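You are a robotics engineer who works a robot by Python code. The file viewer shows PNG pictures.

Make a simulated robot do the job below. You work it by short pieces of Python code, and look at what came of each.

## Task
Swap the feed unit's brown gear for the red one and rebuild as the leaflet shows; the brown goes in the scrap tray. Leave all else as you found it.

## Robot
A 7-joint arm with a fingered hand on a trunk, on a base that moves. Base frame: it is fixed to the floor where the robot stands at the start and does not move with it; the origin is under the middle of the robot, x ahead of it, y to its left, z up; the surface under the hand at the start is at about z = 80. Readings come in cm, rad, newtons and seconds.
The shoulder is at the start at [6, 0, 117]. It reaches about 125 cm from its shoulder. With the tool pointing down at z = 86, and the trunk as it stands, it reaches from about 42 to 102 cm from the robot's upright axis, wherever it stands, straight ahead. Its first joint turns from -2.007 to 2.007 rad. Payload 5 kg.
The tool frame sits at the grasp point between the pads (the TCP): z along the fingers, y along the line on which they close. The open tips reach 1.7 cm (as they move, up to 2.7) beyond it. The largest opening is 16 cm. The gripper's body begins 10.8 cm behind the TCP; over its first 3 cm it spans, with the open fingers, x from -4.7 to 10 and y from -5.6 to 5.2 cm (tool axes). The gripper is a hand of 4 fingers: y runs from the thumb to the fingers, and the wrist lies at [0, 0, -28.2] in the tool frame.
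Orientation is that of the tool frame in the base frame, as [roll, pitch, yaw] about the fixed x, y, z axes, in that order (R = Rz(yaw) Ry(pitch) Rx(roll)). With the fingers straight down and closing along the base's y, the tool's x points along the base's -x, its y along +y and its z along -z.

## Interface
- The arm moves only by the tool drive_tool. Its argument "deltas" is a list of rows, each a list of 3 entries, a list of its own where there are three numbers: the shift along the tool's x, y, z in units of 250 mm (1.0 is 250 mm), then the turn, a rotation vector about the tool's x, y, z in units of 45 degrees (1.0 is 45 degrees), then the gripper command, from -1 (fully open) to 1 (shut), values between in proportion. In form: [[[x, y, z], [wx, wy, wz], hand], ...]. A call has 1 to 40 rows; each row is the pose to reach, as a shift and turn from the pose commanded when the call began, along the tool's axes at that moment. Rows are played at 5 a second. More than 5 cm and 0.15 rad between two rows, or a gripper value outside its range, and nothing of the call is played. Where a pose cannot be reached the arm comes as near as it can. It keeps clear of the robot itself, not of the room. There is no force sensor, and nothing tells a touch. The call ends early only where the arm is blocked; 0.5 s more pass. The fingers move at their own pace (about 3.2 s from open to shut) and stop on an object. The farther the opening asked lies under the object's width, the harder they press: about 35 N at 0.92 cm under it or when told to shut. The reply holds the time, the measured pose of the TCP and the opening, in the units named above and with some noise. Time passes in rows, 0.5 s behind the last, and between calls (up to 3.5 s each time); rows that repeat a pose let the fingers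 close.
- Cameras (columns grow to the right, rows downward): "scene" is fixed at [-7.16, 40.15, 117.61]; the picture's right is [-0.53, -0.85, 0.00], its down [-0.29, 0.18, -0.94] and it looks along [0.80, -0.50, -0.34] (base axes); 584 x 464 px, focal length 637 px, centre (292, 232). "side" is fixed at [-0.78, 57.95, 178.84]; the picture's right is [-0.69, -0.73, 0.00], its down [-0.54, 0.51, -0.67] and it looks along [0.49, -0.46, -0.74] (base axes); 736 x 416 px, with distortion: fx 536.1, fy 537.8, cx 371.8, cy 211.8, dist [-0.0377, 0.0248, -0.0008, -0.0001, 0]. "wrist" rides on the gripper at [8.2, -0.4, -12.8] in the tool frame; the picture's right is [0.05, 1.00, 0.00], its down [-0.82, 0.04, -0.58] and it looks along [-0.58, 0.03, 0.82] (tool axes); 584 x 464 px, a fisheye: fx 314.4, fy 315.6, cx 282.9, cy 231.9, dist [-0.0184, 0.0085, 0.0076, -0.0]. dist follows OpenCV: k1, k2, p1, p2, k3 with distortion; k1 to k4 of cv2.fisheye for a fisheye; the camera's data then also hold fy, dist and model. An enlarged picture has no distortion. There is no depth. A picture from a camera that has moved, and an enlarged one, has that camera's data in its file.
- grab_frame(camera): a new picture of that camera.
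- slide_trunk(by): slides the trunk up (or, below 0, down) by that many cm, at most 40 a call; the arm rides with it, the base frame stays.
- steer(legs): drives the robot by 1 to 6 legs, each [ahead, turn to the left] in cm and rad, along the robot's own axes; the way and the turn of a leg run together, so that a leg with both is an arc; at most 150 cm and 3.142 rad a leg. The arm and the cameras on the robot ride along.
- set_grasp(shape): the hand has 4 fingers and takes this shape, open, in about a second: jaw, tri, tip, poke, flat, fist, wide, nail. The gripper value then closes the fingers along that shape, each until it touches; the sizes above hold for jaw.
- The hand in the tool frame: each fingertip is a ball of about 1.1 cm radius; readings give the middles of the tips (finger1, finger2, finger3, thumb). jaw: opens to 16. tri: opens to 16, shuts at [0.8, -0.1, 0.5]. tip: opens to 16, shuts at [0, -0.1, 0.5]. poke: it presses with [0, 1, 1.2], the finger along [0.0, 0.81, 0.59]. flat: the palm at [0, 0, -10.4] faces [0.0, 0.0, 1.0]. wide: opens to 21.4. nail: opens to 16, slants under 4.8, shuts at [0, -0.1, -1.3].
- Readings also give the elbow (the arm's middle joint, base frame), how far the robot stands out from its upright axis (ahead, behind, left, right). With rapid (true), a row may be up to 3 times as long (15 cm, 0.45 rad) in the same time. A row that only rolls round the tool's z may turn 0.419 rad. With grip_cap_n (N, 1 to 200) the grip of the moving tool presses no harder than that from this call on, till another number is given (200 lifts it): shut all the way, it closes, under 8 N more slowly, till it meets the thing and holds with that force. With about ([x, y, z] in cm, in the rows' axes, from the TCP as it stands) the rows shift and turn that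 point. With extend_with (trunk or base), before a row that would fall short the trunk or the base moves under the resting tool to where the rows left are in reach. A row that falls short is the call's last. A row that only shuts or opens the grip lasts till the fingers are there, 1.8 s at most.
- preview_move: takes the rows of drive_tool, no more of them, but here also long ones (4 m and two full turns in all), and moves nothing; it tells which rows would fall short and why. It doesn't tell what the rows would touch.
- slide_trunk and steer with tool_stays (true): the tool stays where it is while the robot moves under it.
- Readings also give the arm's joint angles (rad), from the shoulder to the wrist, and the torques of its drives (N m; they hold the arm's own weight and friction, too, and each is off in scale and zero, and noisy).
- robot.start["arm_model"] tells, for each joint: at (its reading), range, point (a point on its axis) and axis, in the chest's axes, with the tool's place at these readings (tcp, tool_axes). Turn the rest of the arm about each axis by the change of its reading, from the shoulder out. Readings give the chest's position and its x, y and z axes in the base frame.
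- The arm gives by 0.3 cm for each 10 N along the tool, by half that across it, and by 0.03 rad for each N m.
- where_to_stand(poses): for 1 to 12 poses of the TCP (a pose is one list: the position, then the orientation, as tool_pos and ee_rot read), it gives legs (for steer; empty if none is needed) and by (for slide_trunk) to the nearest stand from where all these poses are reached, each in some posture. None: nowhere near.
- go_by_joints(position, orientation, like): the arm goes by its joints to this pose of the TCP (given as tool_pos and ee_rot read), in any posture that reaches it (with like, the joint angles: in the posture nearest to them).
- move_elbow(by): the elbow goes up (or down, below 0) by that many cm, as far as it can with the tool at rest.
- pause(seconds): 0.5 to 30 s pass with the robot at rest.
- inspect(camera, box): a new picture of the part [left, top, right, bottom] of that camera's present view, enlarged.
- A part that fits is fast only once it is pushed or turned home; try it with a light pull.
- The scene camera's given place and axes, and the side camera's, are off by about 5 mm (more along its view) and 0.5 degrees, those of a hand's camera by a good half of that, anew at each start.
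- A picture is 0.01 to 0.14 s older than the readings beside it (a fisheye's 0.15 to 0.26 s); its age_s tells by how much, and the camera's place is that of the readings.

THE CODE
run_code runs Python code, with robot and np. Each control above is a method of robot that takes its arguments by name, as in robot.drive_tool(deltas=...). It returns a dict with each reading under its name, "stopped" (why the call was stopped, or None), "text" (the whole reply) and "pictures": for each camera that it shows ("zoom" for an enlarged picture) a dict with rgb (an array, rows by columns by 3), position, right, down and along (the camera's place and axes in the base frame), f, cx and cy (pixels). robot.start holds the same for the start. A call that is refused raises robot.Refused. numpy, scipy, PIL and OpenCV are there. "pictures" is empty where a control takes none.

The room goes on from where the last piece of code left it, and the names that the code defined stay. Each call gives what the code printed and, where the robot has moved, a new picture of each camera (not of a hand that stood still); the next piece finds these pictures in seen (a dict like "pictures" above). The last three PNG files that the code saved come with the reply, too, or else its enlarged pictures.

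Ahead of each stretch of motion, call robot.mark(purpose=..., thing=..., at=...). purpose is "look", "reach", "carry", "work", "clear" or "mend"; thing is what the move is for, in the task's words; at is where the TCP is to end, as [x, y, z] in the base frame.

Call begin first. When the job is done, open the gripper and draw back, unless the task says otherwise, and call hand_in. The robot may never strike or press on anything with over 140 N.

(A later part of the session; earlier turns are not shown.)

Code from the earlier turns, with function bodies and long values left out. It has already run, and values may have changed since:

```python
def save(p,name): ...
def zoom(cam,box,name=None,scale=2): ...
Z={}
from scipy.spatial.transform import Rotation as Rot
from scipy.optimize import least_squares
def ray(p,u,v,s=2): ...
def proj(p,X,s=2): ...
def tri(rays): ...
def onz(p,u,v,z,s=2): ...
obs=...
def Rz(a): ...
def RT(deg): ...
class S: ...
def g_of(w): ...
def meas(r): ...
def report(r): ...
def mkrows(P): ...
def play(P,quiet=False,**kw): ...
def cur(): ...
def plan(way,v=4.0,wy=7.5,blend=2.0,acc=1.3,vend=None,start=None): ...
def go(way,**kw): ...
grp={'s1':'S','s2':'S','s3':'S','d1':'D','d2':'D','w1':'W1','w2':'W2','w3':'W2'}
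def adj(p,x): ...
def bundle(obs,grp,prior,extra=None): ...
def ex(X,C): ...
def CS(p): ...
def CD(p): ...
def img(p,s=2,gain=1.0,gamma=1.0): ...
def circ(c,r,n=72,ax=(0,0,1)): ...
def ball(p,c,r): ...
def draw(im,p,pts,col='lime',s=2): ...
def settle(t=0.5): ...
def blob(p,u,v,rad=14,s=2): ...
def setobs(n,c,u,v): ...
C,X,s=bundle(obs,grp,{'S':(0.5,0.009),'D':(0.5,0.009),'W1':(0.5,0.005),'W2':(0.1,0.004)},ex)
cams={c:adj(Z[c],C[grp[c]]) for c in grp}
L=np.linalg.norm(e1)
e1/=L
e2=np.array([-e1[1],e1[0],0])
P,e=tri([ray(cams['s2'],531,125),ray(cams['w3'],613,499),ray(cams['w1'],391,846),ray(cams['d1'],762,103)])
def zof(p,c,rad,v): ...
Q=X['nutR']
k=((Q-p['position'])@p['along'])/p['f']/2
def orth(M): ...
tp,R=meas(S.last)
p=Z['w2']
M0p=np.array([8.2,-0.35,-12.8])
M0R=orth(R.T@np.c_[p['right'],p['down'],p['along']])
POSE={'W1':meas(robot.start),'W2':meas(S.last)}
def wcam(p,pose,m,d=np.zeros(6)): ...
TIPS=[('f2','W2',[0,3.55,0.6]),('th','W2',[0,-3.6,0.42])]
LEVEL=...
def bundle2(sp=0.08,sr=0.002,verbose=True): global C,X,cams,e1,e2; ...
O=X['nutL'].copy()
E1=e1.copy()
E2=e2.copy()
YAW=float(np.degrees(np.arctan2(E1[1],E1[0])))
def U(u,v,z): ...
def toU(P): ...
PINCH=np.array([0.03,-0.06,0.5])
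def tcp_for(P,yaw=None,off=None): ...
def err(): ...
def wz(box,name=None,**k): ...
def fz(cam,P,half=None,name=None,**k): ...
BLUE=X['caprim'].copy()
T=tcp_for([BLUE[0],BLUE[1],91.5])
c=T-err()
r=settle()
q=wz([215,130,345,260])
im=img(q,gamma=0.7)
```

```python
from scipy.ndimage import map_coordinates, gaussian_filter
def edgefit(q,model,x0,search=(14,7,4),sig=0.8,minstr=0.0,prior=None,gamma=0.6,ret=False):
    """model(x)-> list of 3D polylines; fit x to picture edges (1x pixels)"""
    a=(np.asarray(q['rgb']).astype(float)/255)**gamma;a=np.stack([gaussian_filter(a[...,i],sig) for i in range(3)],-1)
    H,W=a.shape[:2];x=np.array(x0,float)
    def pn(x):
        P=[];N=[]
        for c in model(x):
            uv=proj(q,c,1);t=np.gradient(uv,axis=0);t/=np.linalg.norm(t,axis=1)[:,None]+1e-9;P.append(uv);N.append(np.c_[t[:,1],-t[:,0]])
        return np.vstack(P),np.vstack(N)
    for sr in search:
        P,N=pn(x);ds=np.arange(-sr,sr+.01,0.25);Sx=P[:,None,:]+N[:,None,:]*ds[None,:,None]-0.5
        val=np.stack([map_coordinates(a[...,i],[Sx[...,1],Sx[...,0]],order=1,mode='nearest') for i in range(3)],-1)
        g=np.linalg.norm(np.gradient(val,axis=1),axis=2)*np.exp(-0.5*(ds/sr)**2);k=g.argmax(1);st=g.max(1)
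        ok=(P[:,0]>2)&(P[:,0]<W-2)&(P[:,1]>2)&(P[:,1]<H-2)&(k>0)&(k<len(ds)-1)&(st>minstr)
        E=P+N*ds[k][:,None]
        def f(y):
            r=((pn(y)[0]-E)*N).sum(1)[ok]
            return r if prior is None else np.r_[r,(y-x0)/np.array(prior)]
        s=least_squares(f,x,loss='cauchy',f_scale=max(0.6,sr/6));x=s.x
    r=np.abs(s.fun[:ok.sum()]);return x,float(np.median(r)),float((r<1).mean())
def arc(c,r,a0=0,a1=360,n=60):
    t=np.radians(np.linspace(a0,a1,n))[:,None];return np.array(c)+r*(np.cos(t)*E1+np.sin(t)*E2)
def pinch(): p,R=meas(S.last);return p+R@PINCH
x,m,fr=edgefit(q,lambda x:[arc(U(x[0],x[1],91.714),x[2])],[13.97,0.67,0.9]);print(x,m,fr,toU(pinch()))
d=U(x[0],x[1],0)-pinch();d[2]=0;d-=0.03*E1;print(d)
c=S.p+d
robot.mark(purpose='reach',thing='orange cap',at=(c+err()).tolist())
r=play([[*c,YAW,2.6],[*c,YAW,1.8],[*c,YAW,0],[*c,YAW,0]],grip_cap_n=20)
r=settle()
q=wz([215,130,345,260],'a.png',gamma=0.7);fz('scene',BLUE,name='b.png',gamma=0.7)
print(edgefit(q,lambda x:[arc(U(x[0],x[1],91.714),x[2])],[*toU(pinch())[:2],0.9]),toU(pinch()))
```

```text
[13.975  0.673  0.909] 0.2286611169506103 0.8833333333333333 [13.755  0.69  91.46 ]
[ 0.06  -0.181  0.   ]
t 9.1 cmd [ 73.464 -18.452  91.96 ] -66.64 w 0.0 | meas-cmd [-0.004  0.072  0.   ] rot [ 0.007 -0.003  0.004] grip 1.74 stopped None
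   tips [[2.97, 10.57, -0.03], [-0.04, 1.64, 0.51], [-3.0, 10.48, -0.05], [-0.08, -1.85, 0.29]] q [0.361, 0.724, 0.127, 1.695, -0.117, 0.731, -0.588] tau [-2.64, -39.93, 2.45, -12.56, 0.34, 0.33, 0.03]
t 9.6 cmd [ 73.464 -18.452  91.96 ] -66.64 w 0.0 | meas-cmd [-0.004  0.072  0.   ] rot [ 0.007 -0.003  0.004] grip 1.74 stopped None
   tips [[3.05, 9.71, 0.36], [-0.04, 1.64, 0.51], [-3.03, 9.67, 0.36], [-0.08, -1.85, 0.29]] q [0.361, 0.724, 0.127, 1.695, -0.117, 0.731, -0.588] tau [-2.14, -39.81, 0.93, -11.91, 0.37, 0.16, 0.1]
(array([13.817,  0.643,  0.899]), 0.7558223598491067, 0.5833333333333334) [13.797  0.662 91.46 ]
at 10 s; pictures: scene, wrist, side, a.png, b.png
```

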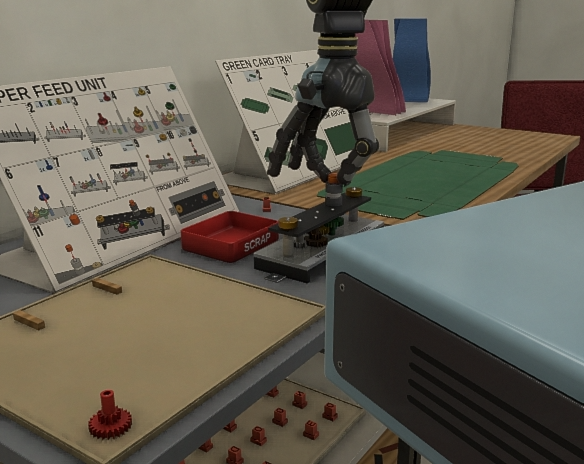

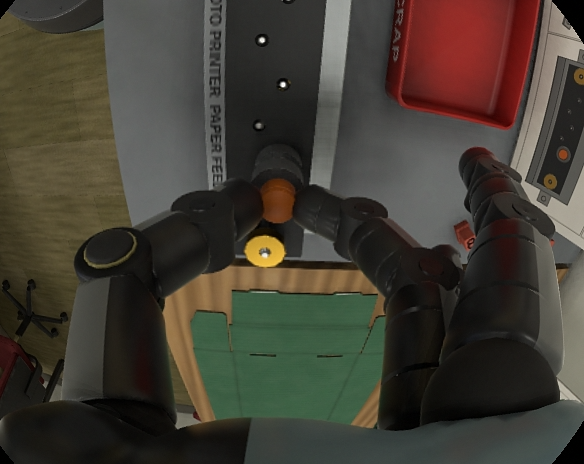

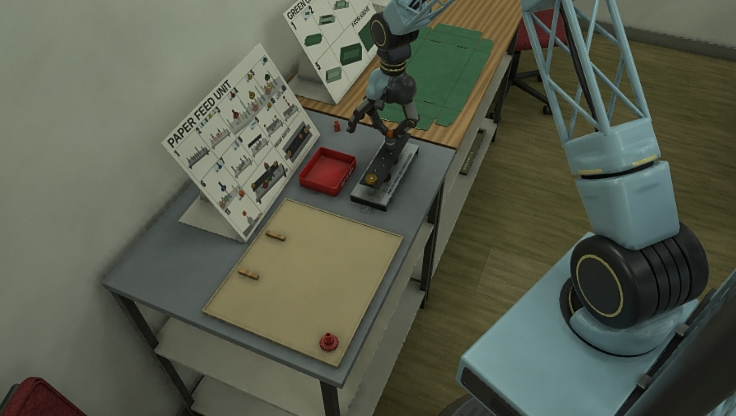

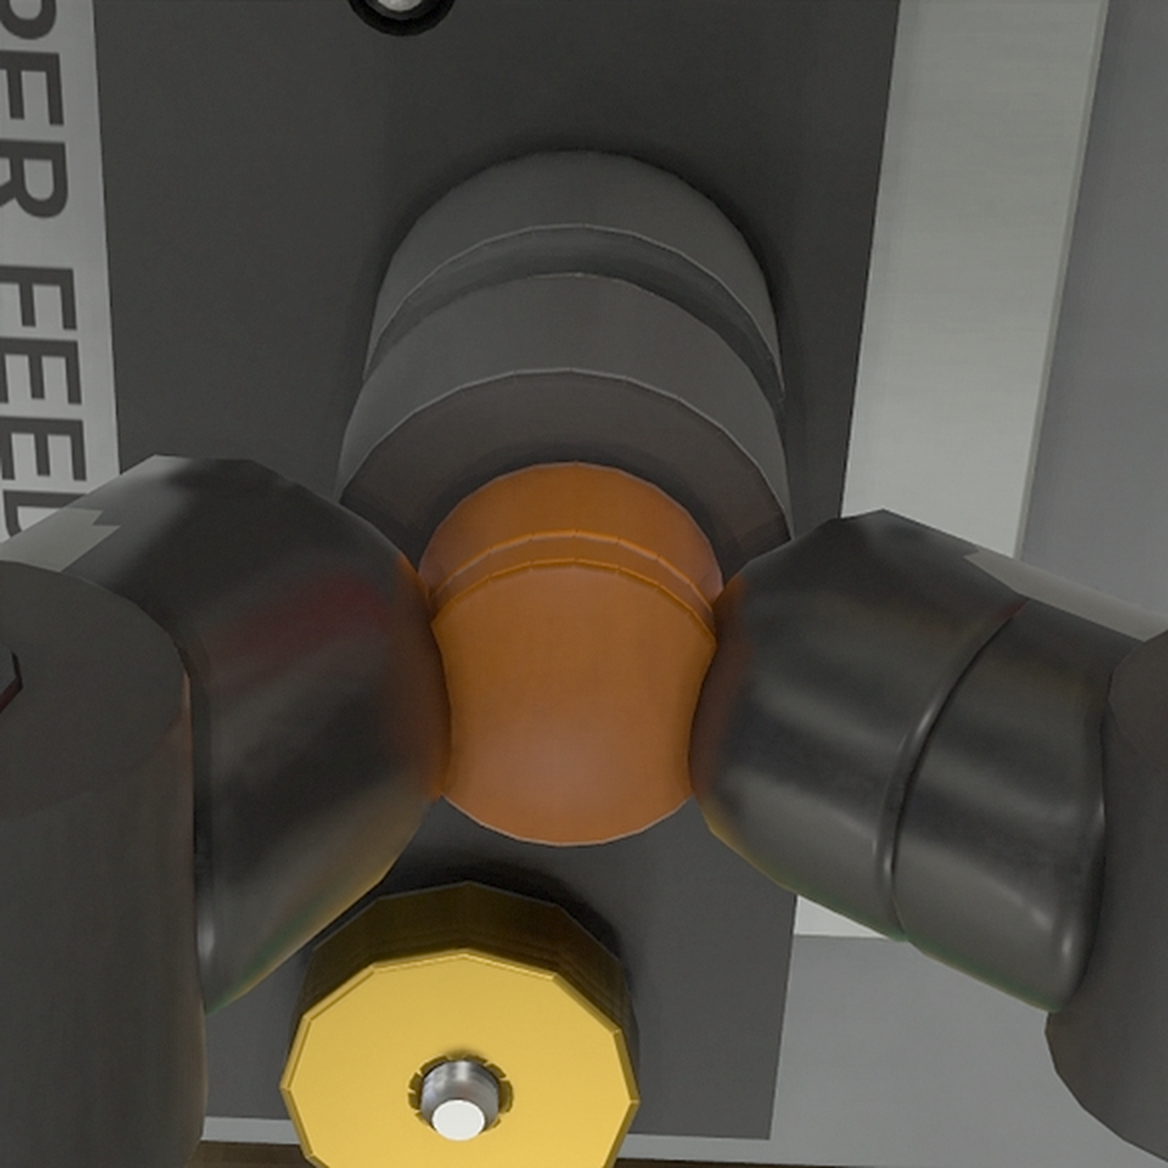

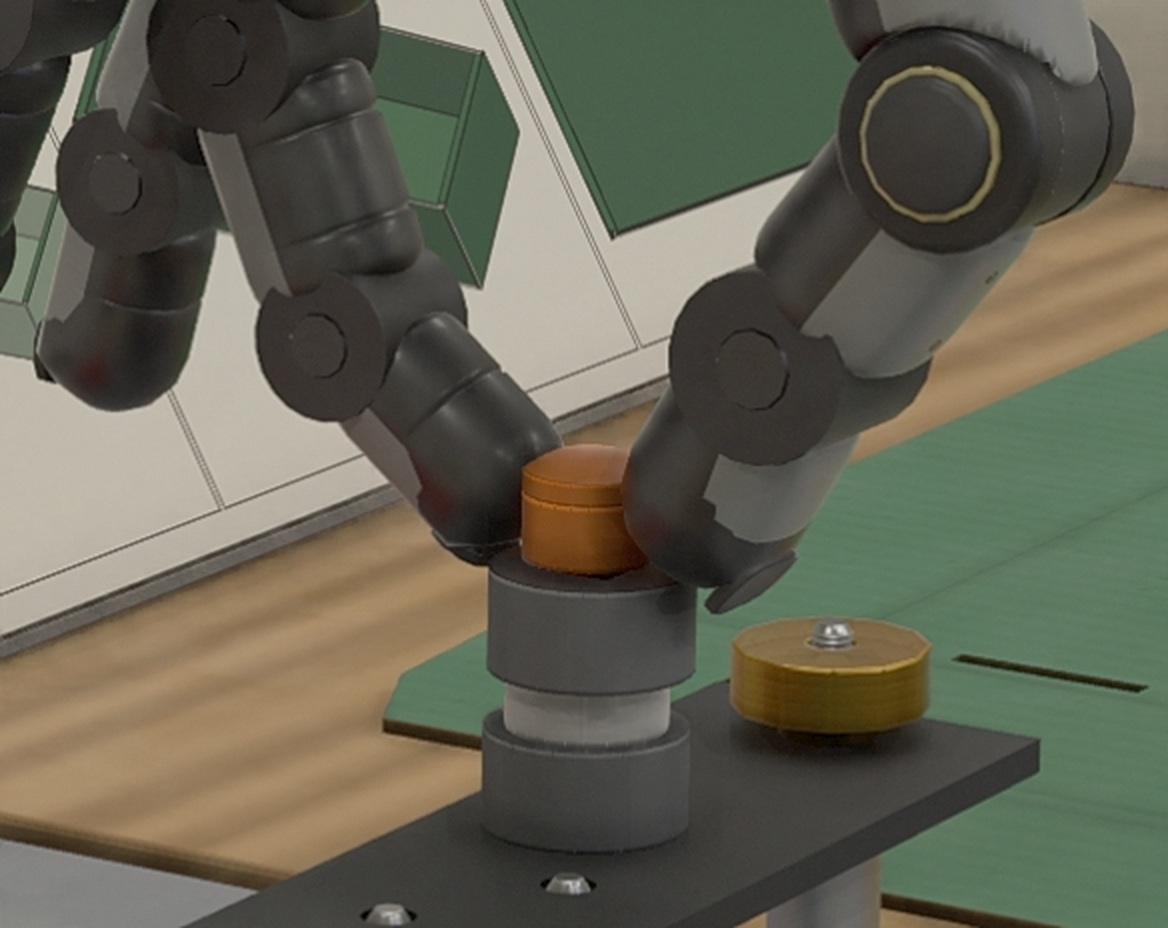

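```python
CAPGRIP=cur().copy();capq0=q
c=S.p.copy()
robot.mark(purpose='work',thing='orange cap',at=[c[0],c[1],94.5])
r=play([[c[0],c[1],c[2]+dz,YAW,0] for dz in(0.1,0.3,0.55,0.85,1.2,1.6,2.0,2.35,2.55,2.6)])
q=wz([215,130,345,260],'a.png',gamma=0.7);fz('scene',BLUE+[0,0,1],name='b.png',gamma=0.7);
```

```text
t 11.9 cmd [ 73.464 -18.452  94.56 ] -66.64 w 0.0 | meas-cmd [ 0.026  0.052 -0.12 ] rot [ 0.006 -0.001  0.004] grip 1.74 stopped None
   tips [[3.01, 9.51, 0.36], [-0.04, 1.64, 0.51], [-2.96, 9.47, 0.4], [-0.08, -1.85, 0.29]] q [0.365, 0.689, 0.131, 1.691, -0.112, 0.77, -0.592] tau [-1.6, -40.13, 1.14, -14.19, 0.27, 0.25, -0.02]
at 12 s; pictures: scene, wrist, side, a.png, b.png
```

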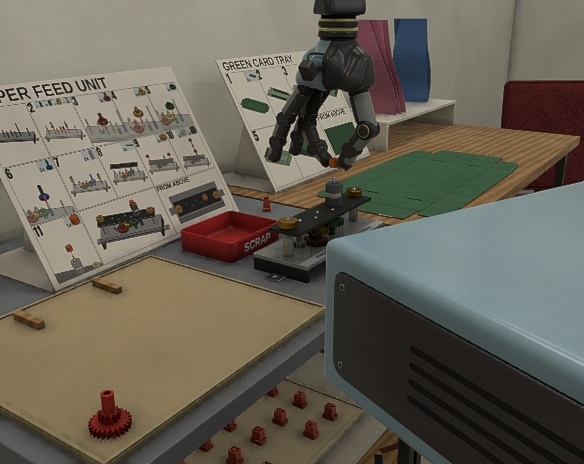

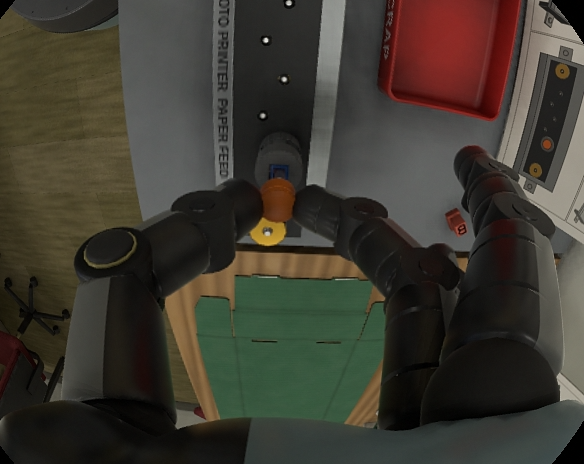

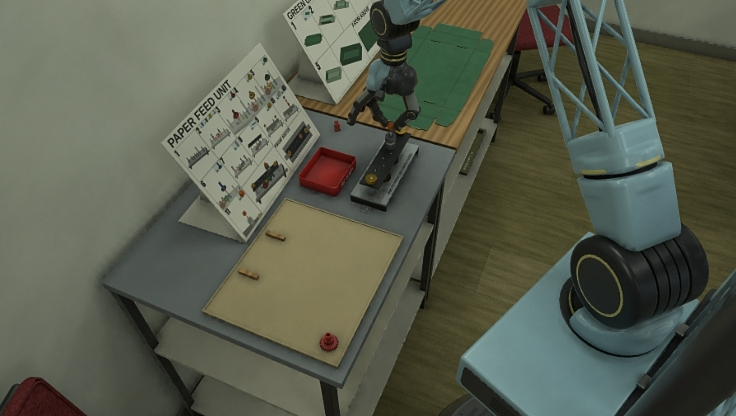

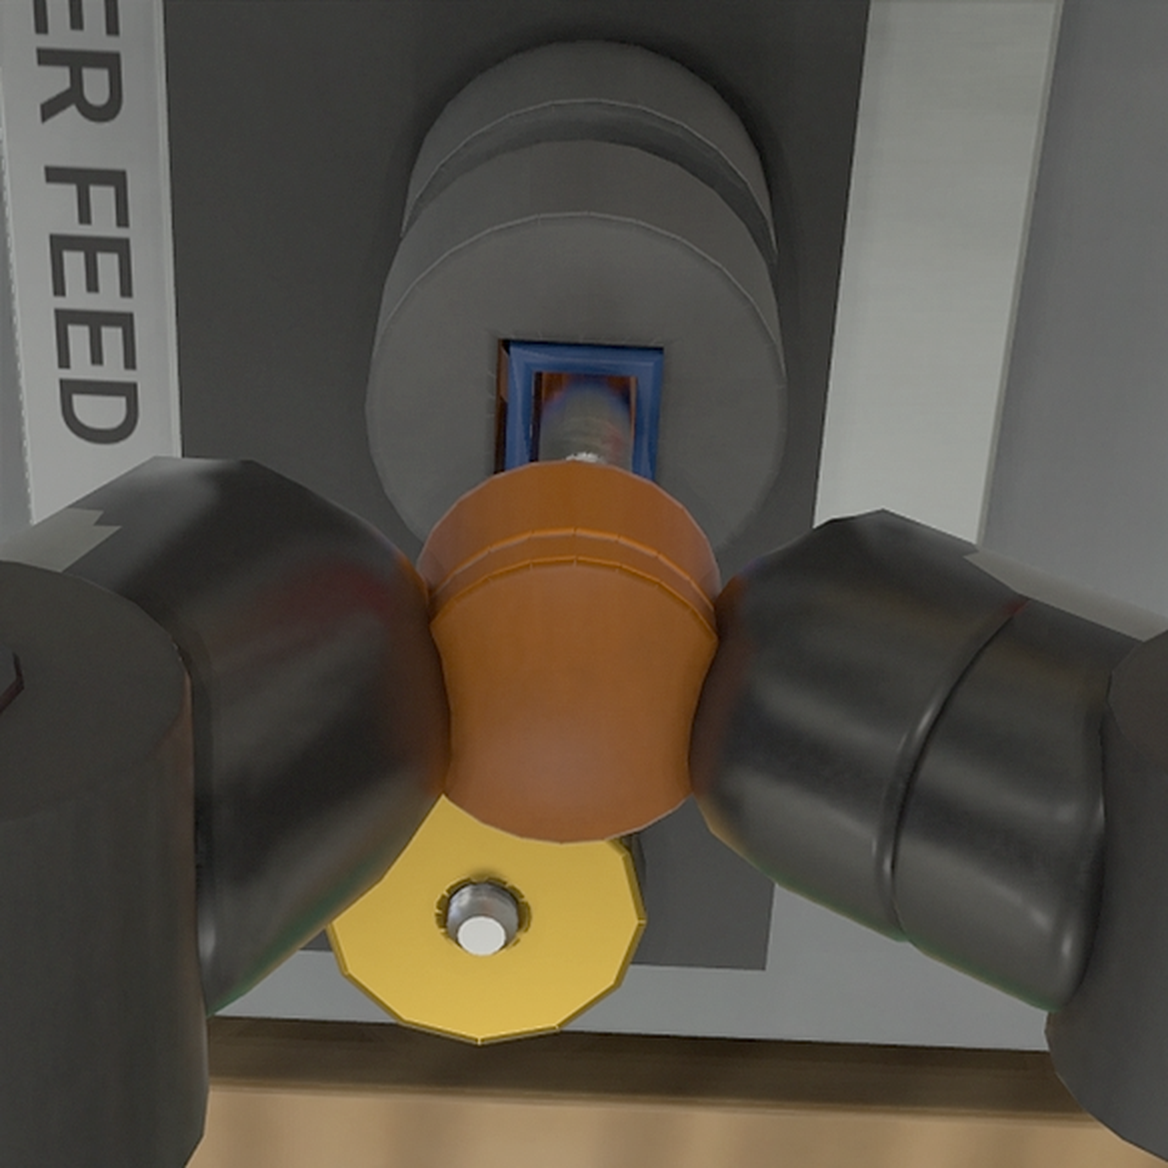

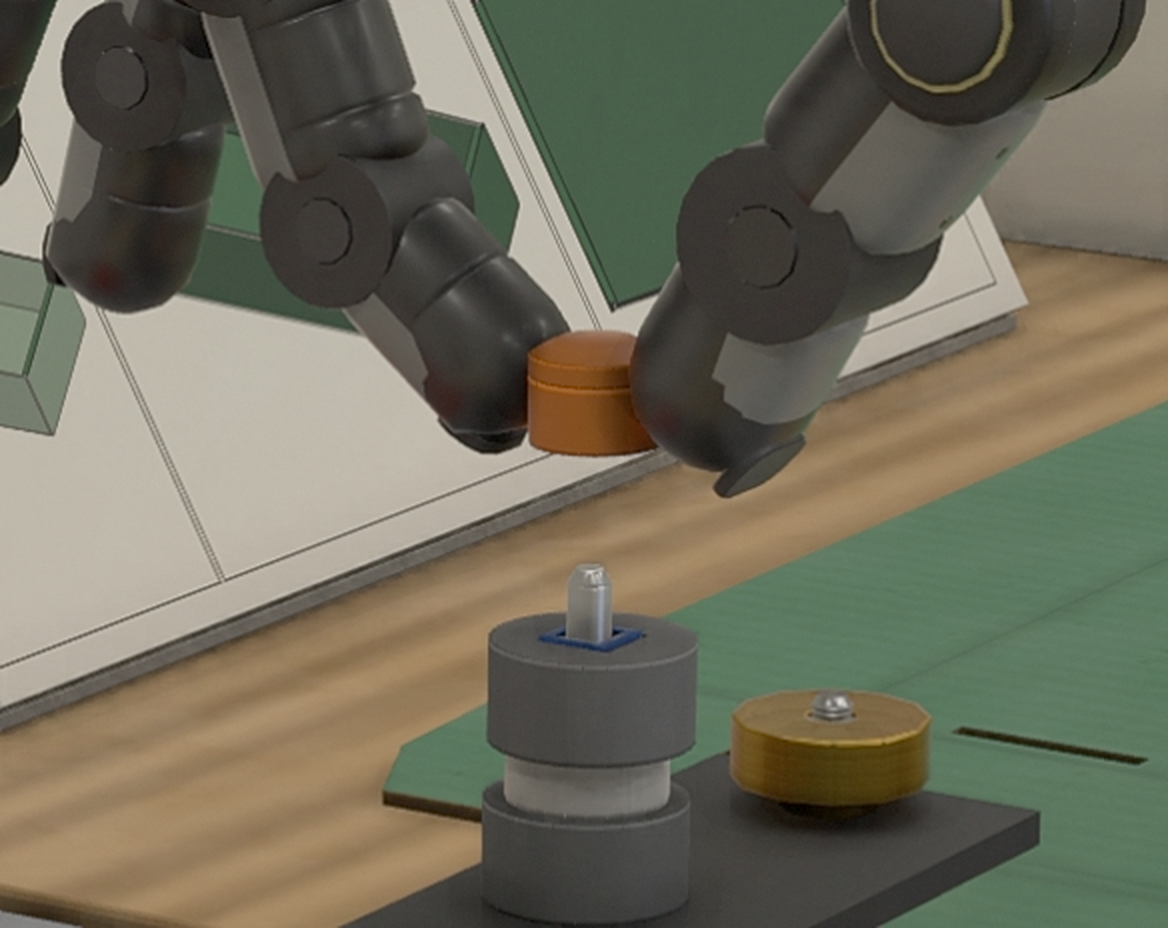

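```python
p=cams['s3'];Q=X['red'];k=((Q-[0,0,3]-p['position'])@p['along'])/p['f']/2
print('wheel d',528*k,'hub d',165*((Q-p['position'])@p['along'])/p['f']/2,'hole',92*((Q-p['position'])@p['along'])/p['f']/2)
for n,rad,v in[('wheel bot',1.95,785),('wheel top',1.95,695),('pin bot',1.05,609),('pin top',1.05,513),('hub bot',.6,479),('hub top',.6,268)]: print(n,zof(p,Q,rad,v))
Z['t1']=zoom('scene',[0,262,130,345],'a.png');grp['t1']='S'
Z['t2']=zoom('side',[225,215,325,290],'b.png');grp['t2']='D'
q=fz('side',BLUE,name='c.png')
```

```text
wheel d 4.0192906296552176 hub d 1.23446611628397 hole 0.6883083799886378
wheel bot 80.88621701354894
wheel top 81.68161034508026
pin bot 81.77236421867175
pin top 82.6209550749086
hub bot 82.59898145355098
hub top 84.44555841279346
at 12 s; pictures: a.png, b.png, c.png
```

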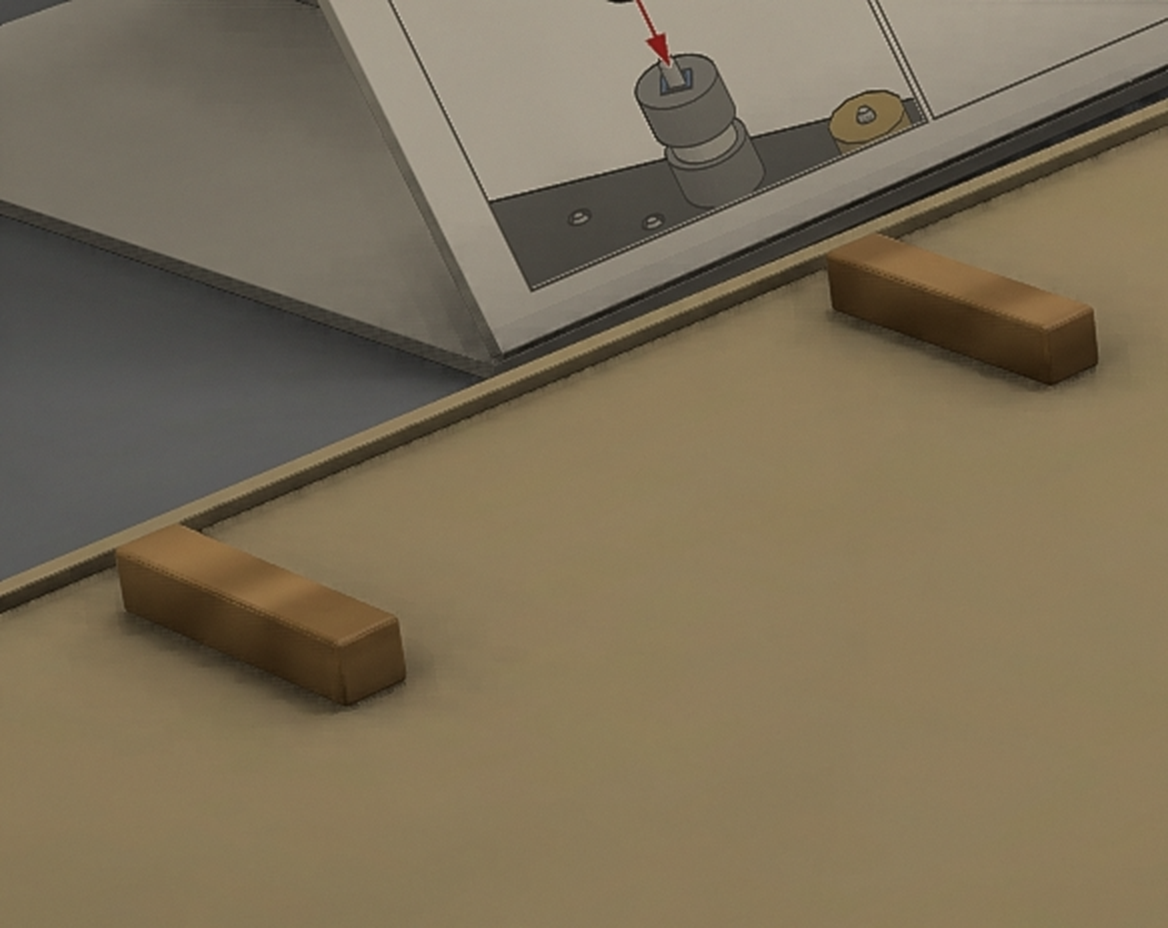

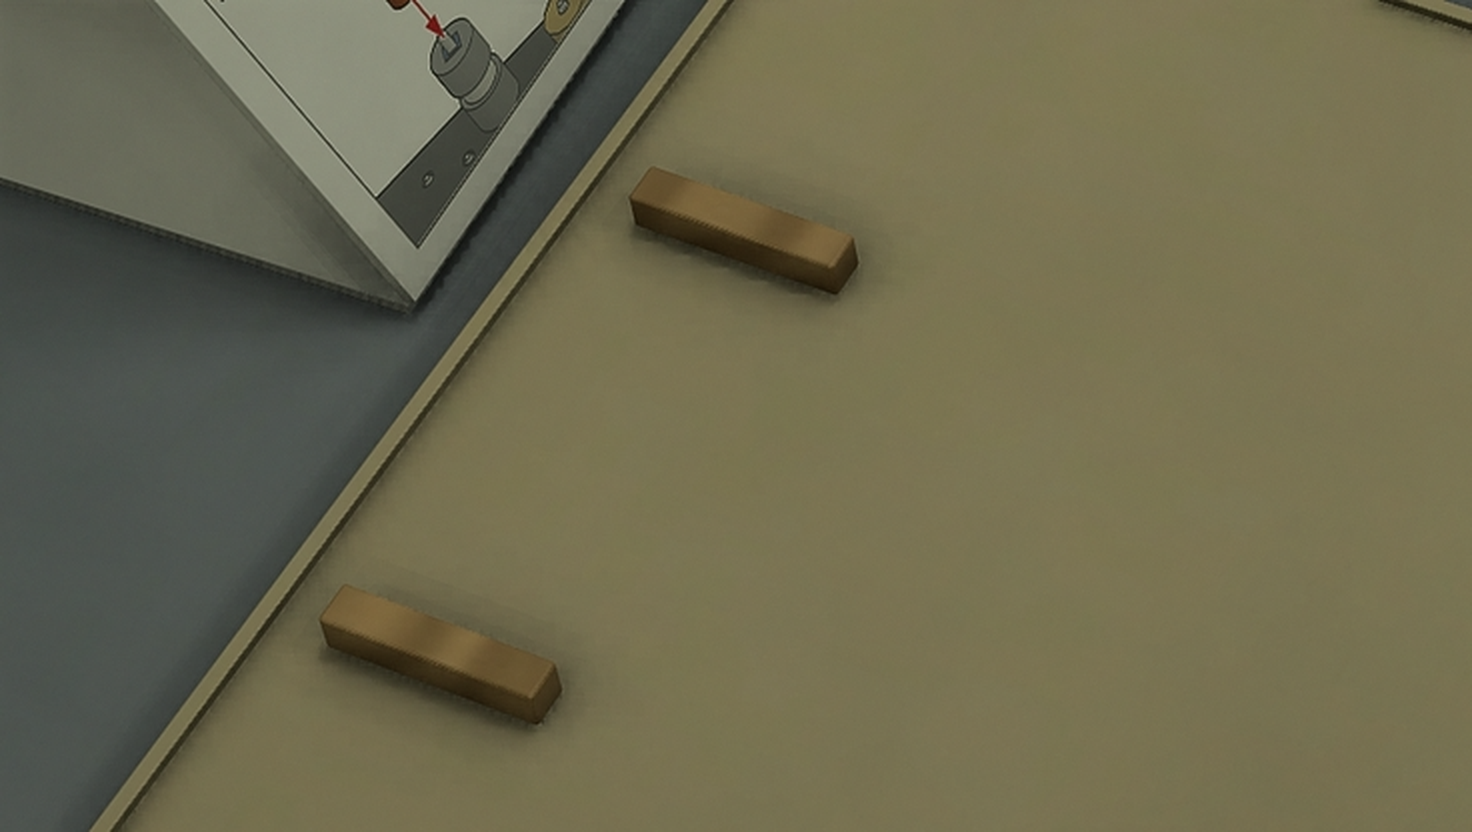

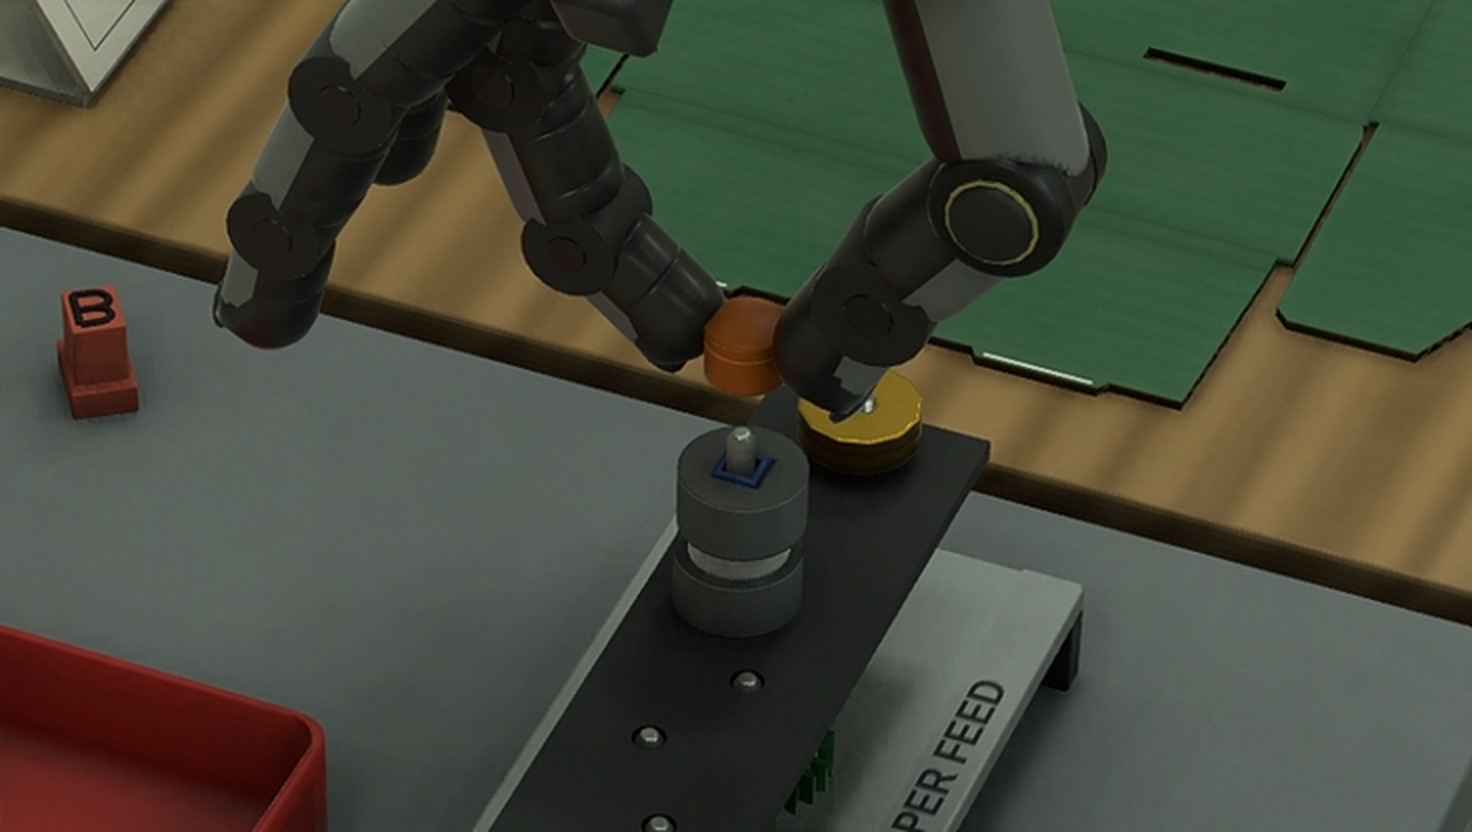

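```python
obs.update({'r1_bn':[('t1',1051,385),('t2',838,294)],'r1_bn2':[('t1',1098,363),('t2',858,264)],'r1_tf':[('t1',827,256),('t2',629,197)],'r1_tn':[('t1',1045,328),('t2',833,267)],
 'r2_bn':[('t1',346,706),('t2',539,725)],'r2_bn2':[('t1',406,680),('t2',562,689)],'r2_tf':[('t1',116,552),('t2',319,621)],'r2_tn':[('t1',338,646),('t2',532,700)],'leafc':[('t1',533,290),('t2',418,247)]})
LEVEL+=[('r1_bn','r2_bn'),('r1_bn2','r2_bn2'),('r1_bn','r1_bn2'),('r1_tf','r2_tf'),('r1_tf','r1_tn'),('r1_tn','r2_tn')]
bundle2()
p=cams['s3'];Q=X['red']
for n,rad,v in[('wheel bot',1.95,785),('wheel top',1.95,695),('hub top',.6,268)]: print(n,zof(p,Q,rad,v))
print(toU(X['nutL']),toU(X['caprim']))
```

```text
cost 18.262067095276834 L 19.481195104516598 -66.65940491373873
S [ 0.258 -0.014 -0.34 ] [ 0.089 -0.334 -0.215]
D [-0.348  0.02  -0.001] [ 0.261 -0.116  0.031]
M [-0.623  0.161  0.298] [ 0.055  0.101 -0.021]
W1 [ 0.035 -0.027  0.043] [0.003 0.009 0.058]
W2 [-0.033  0.027 -0.033] [ 0.001  0.011 -0.051]
nutL [67.323 -5.967 88.455] [0. 0.] maxres 1.9
white [69.469 -9.392 86.975] [3.995 0.614] maxres 1.0
brown [ 69.31  -12.138  86.977] [ 6.453 -0.62 ] maxres 0.7
yellow [ 71.417 -13.904  86.98 ] [8.909 0.615] maxres 0.5
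green [ 71.254 -16.656  86.97 ] [11.372 -0.626] maxres 0.8
nutR [ 75.041 -23.854  88.451] [19.481 -0.   ] maxres 1.7
pLn [64.382 -5.709 86.876] [-1.402 -2.599] maxres 0.8
pLf [69.135 -3.651 86.875] [-1.409  2.581] maxres 1.1
pRn [ 73.212 -26.147  86.876] [20.862 -2.589] maxres 1.3
pRf [ 77.987 -24.093  86.875] [20.868  2.61 ] maxres 1.2
bLn [62.069 -5.828 82.633] [-2.209 -4.769] maxres 0.8
bLf [70.802 -2.051 82.633] [-2.217  4.746] maxres 0.5
bRn [ 71.675 -27.876  82.636] [21.84  -4.685] maxres 0.8
bRf [ 80.266 -23.988  82.636] [21.674  4.744] maxres 1.6
red [43.776 28.002 84.45 ] [-40.518  -8.161] maxres 0.3
f2 [ 76.557 -17.325  97.014] [14.087  3.979] maxres 2.2
th [ 69.935 -20.243  97.074] [14.143 -3.258] maxres 2.1
caprim [ 73.386 -18.453  91.717] [13.866  0.62 ] maxres 1.2
r1_bn [71.311 18.592 80.961] [-20.969  13.392] maxres 0.6
r1_bn2 [71.683 17.763 80.959] [-20.06   13.405] maxres 0.3
r1_tf [75.84  20.551 81.863] [-20.974  18.326] maxres 1.2
r1_tn [71.325 18.587 81.866] [-20.959  13.402] maxres 1.2
r2_bn [66.545 29.635 80.962] [-32.997  13.391] maxres 0.6
r2_bn2 [66.926 28.792 80.957] [-32.072  13.407] maxres 1.2
r2_tf [71.051 31.6   81.862] [-33.016  18.307] maxres 0.8
r2_tn [66.51  29.631 81.867] [-33.007  13.357] maxres 0.4
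leafc [78.27  24.414 81.299] [-23.558  22.088] maxres 0.0
wheel bot 80.86252659677383
wheel top 81.6584475716553
hub top 84.42549252747651
[ 0.001  0.006 88.455] [13.867  0.622 91.717]
at 12 s; pictures: none, as the robot has not moved
```

```python
ZT=80.92
SPOT={'cap':(-12.8,1.2),'stack':(-12.8,-5.5),'nutR':(-16.9,-5.5),'nutL':(-20.8,-5.5),'blue':(-25.2,-5.5),'green':(-30.0,-5.5),'yellow':(-34.8,-5.5)}
def W(u,v,z,w,yaw=None): return [*U(u,v,z),YAW if yaw is None else yaw,w]
u,v=SPOT['cap']
robot.mark(purpose='carry',thing='orange cap',at=U(u,v,82.6).tolist())
r=go([W(-3,1,94,0),W(u,v,88,0),W(u,v,82.65,0)],blend=4,vend=0.5)
q=wz([215,130,345,260],'a.png',gamma=0.7);p=fz('scene',U(u,v,82));im=img(p,gamma=0.7)
P=pinch();draw(im,p,circ([P[0],P[1],ZT],0.9));im.save('b.png')
p=fz('side',U(u,v,82));im=img(p,gamma=0.7);draw(im,p,circ([P[0],P[1],ZT],0.9));im.save('c.png')
```

```text
t 15.3 cmd [63.345  6.258 82.65 ] -66.64 w 0.0 | meas-cmd [-0.045 -0.028 -0.05 ] rot [0.003 0.002 0.003] grip 1.74 stopped None
   tips [[3.01, 9.51, 0.36], [-0.04, 1.64, 0.51], [-2.96, 9.47, 0.4], [-0.08, -1.85, 0.29]] q [-0.037, 0.719, 0.084, 2.032, -0.138, 0.396, -0.182] tau [-0.87, -34.49, 0.81, -7.96, 0.14, -0.17, -0.04]
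at 15 s; pictures: scene, wrist, side, a.png, b.png, c.png
```

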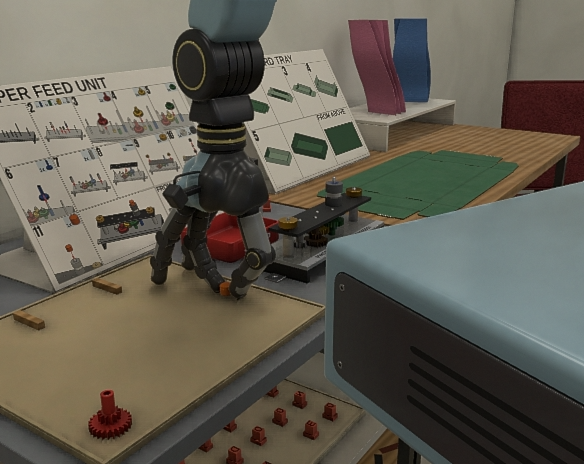

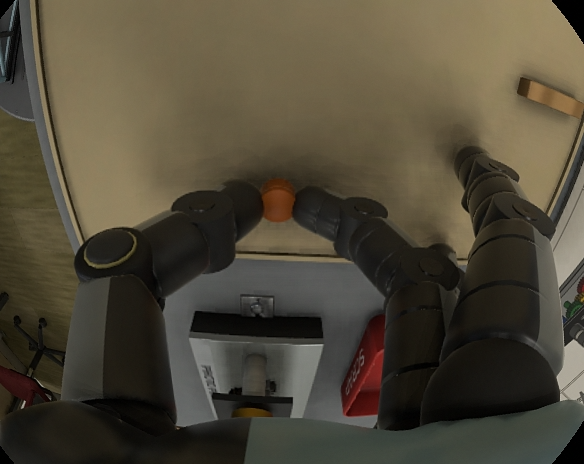

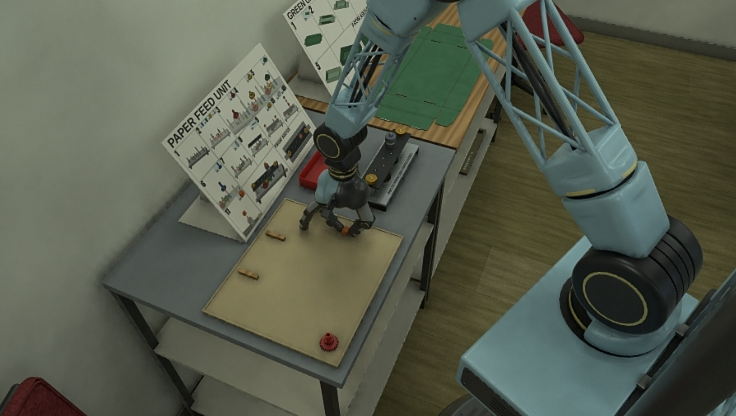

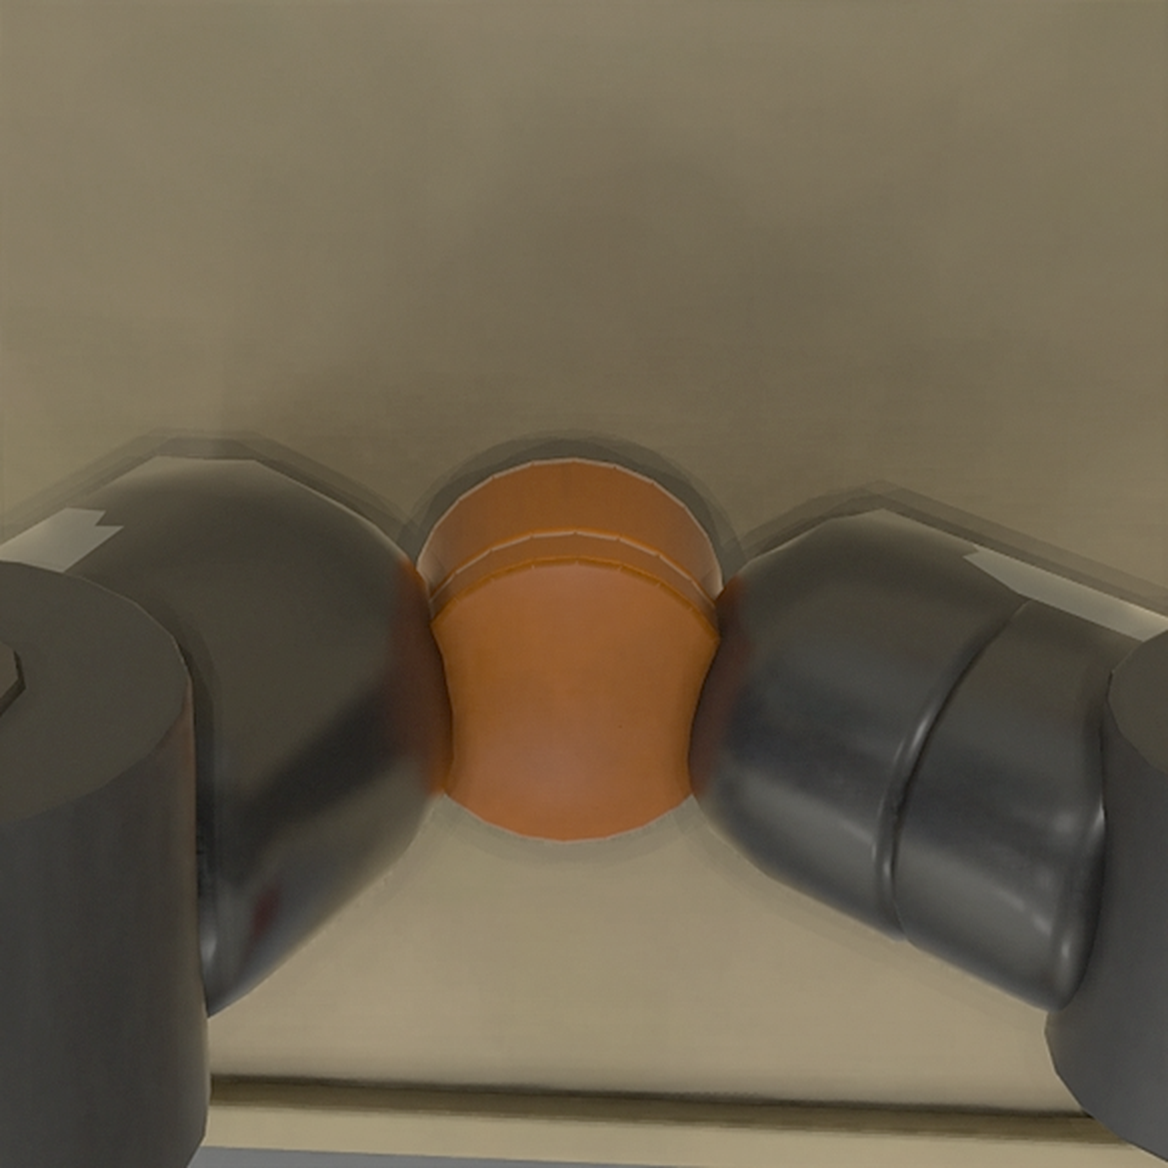

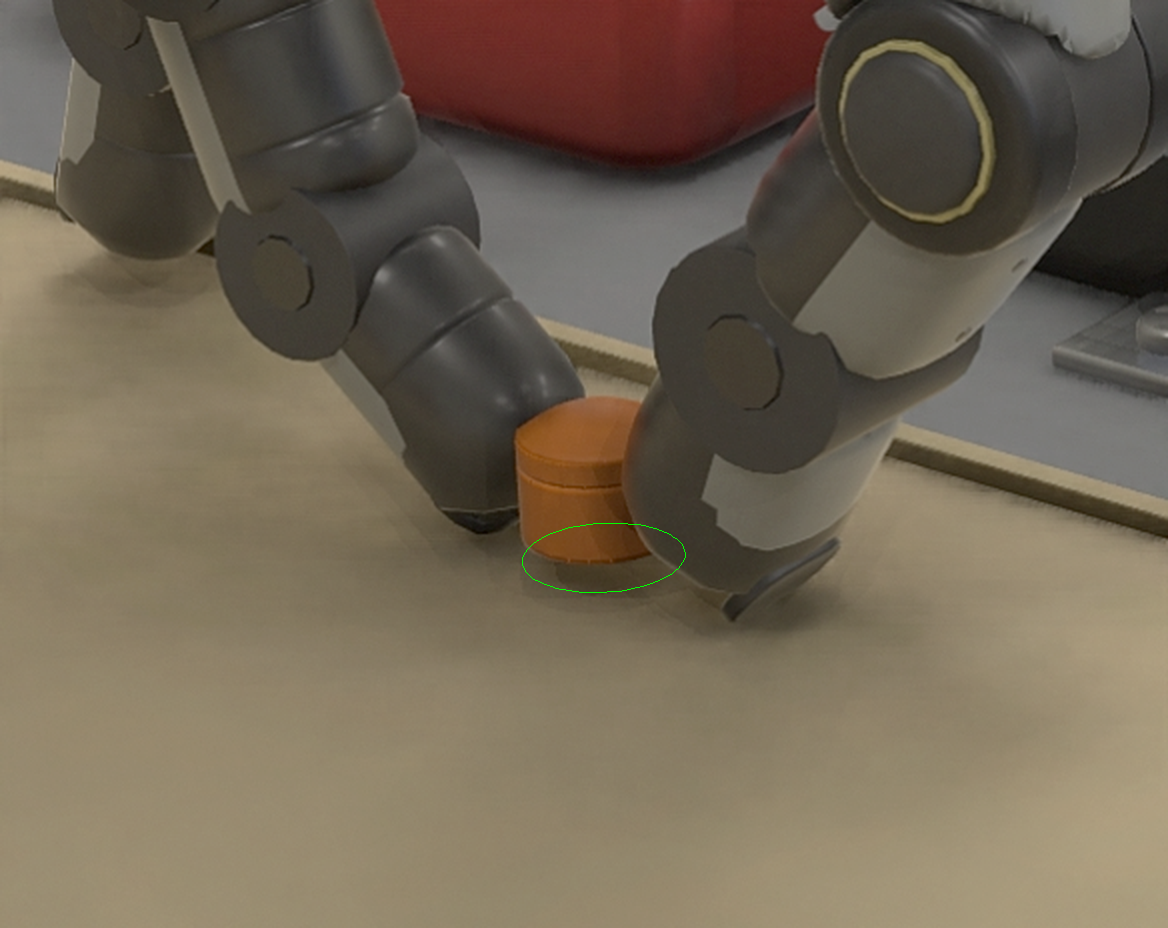

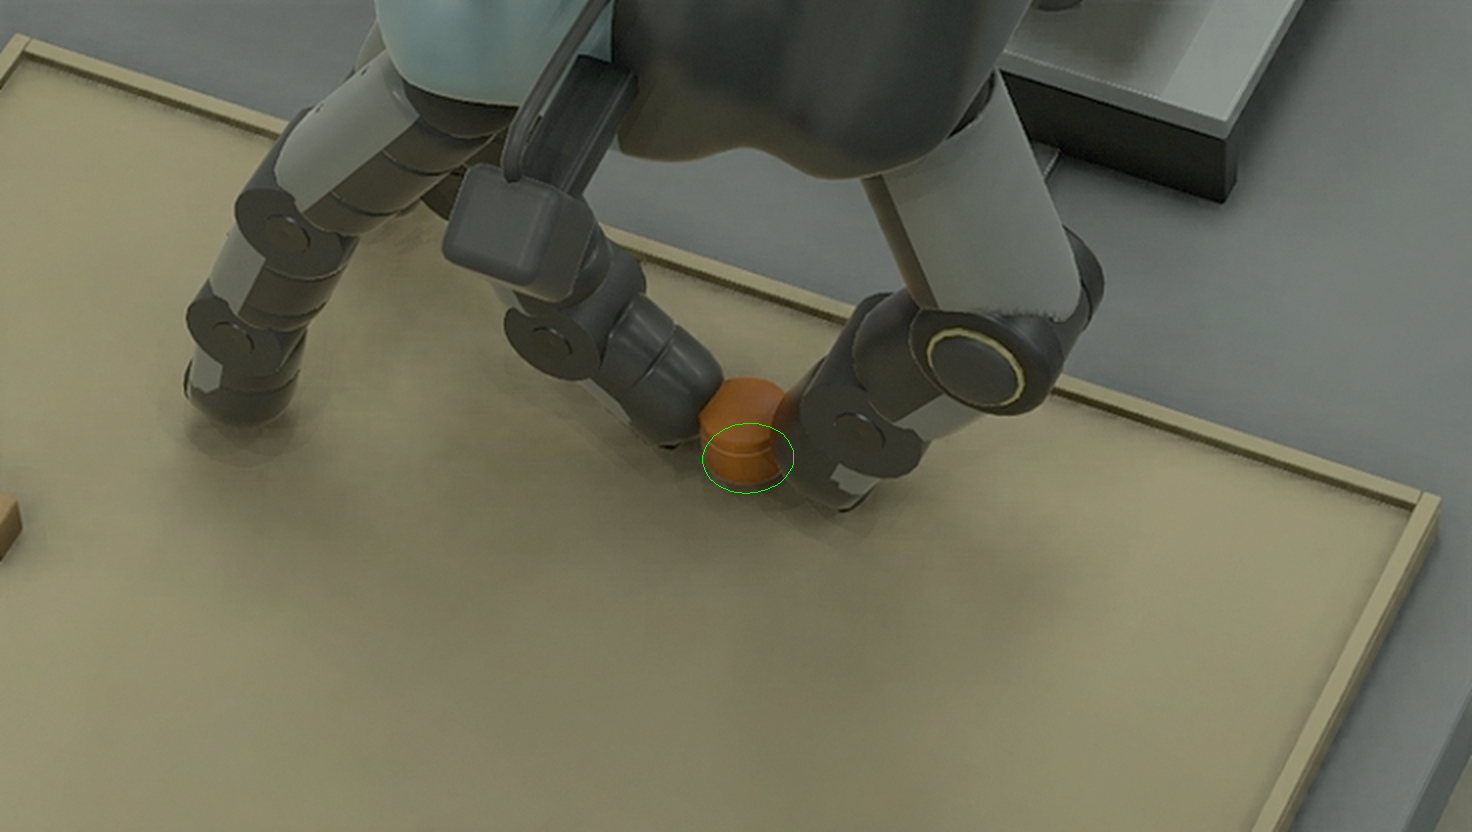

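```python
u,v=SPOT['cap']
robot.mark(purpose='clear',thing='orange cap',at=U(u,v,88).tolist())
r=play([W(u,v,82.53,0),W(u,v,82.53,2.2),W(u,v,82.55,3.0),W(u,v,82.6,3.2),W(u,v,82.9,3.3)]+plan([W(u,v,88,3.6),W(-3,1,94.5,4.2)],start=W(u,v,82.9,3.3),blend=4)[:0],quiet=True) if False else None
def seq(*parts):
    out=[];st=cur()
    for p in parts:
        if isinstance(p,dict):
            p=dict(p);way=p.pop('way');rows=plan(way,start=st,**p)
        else: rows=[np.array(a,float) for a in p]
        out+=rows;st=out[-1]
    return out
ub,vb=toU(BLUE)[:2]
T=tcp_for(U(ub,vb,88.1));tu,tv,tz=toU(T)
rows=seq([W(u,v,82.53,0),W(u,v,82.53,2.2),W(u,v,82.55,3.0),W(u,v,82.6,3.2)],dict(way=[W(u,v,85,3.4)],v=2))
r=play(rows[:4],quiet=True)
robot.mark(purpose='reach',thing='rollers and spacer',at=T.tolist())
r=go([W(u,v,89,3.6),W(-3,1,95.5,4.3),W(tu,tv,95.5,4.3),W(tu,tv,88.65,4.3)],blend=3,vend=0.5)
r=settle()
q=wz([205,110,355,260],'a.png',gamma=0.6);fz('scene',U(ub,vb,89),name='b.png',gamma=0.7);fz('scene',U(u,v,82),name='c.png',gamma=0.7);
```

```text
t 21.0 cmd [ 73.454 -18.461  88.65 ] -66.64 w 4.3 | meas-cmd [ 0.146 -0.019  0.01 ] rot [0.003 0.002 0.003] grip 4.08 stopped None
   tips [[3.04, 12.33, -1.37], [0.03, 3.19, 0.59], [-2.96, 12.39, -1.21], [0.07, -3.46, 0.52]] q [0.347, 0.77, 0.11, 1.693, -0.119, 0.686, -0.585] tau [-1.26, -40.17, 1.15, -13.5, 0.11, -0.04, 0.02]
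t 21.5 cmd [ 73.454 -18.461  88.65 ] -66.64 w 4.3 | meas-cmd [ 0.166 -0.039  0.04 ] rot [0.003 0.002 0.003] grip 4.08 stopped None
   tips [[3.04, 12.33, -1.37], [0.03, 3.19, 0.59], [-2.96, 12.39, -1.21], [0.07, -3.46, 0.52]] q [0.347, 0.77, 0.112, 1.693, -0.119, 0.686, -0.586] tau [-0.46, -41.21, 1.16, -12.38, 0.15, 0.03, -0.05]
at 21 s; pictures: scene, wrist, side, a.png, b.png, c.png
```

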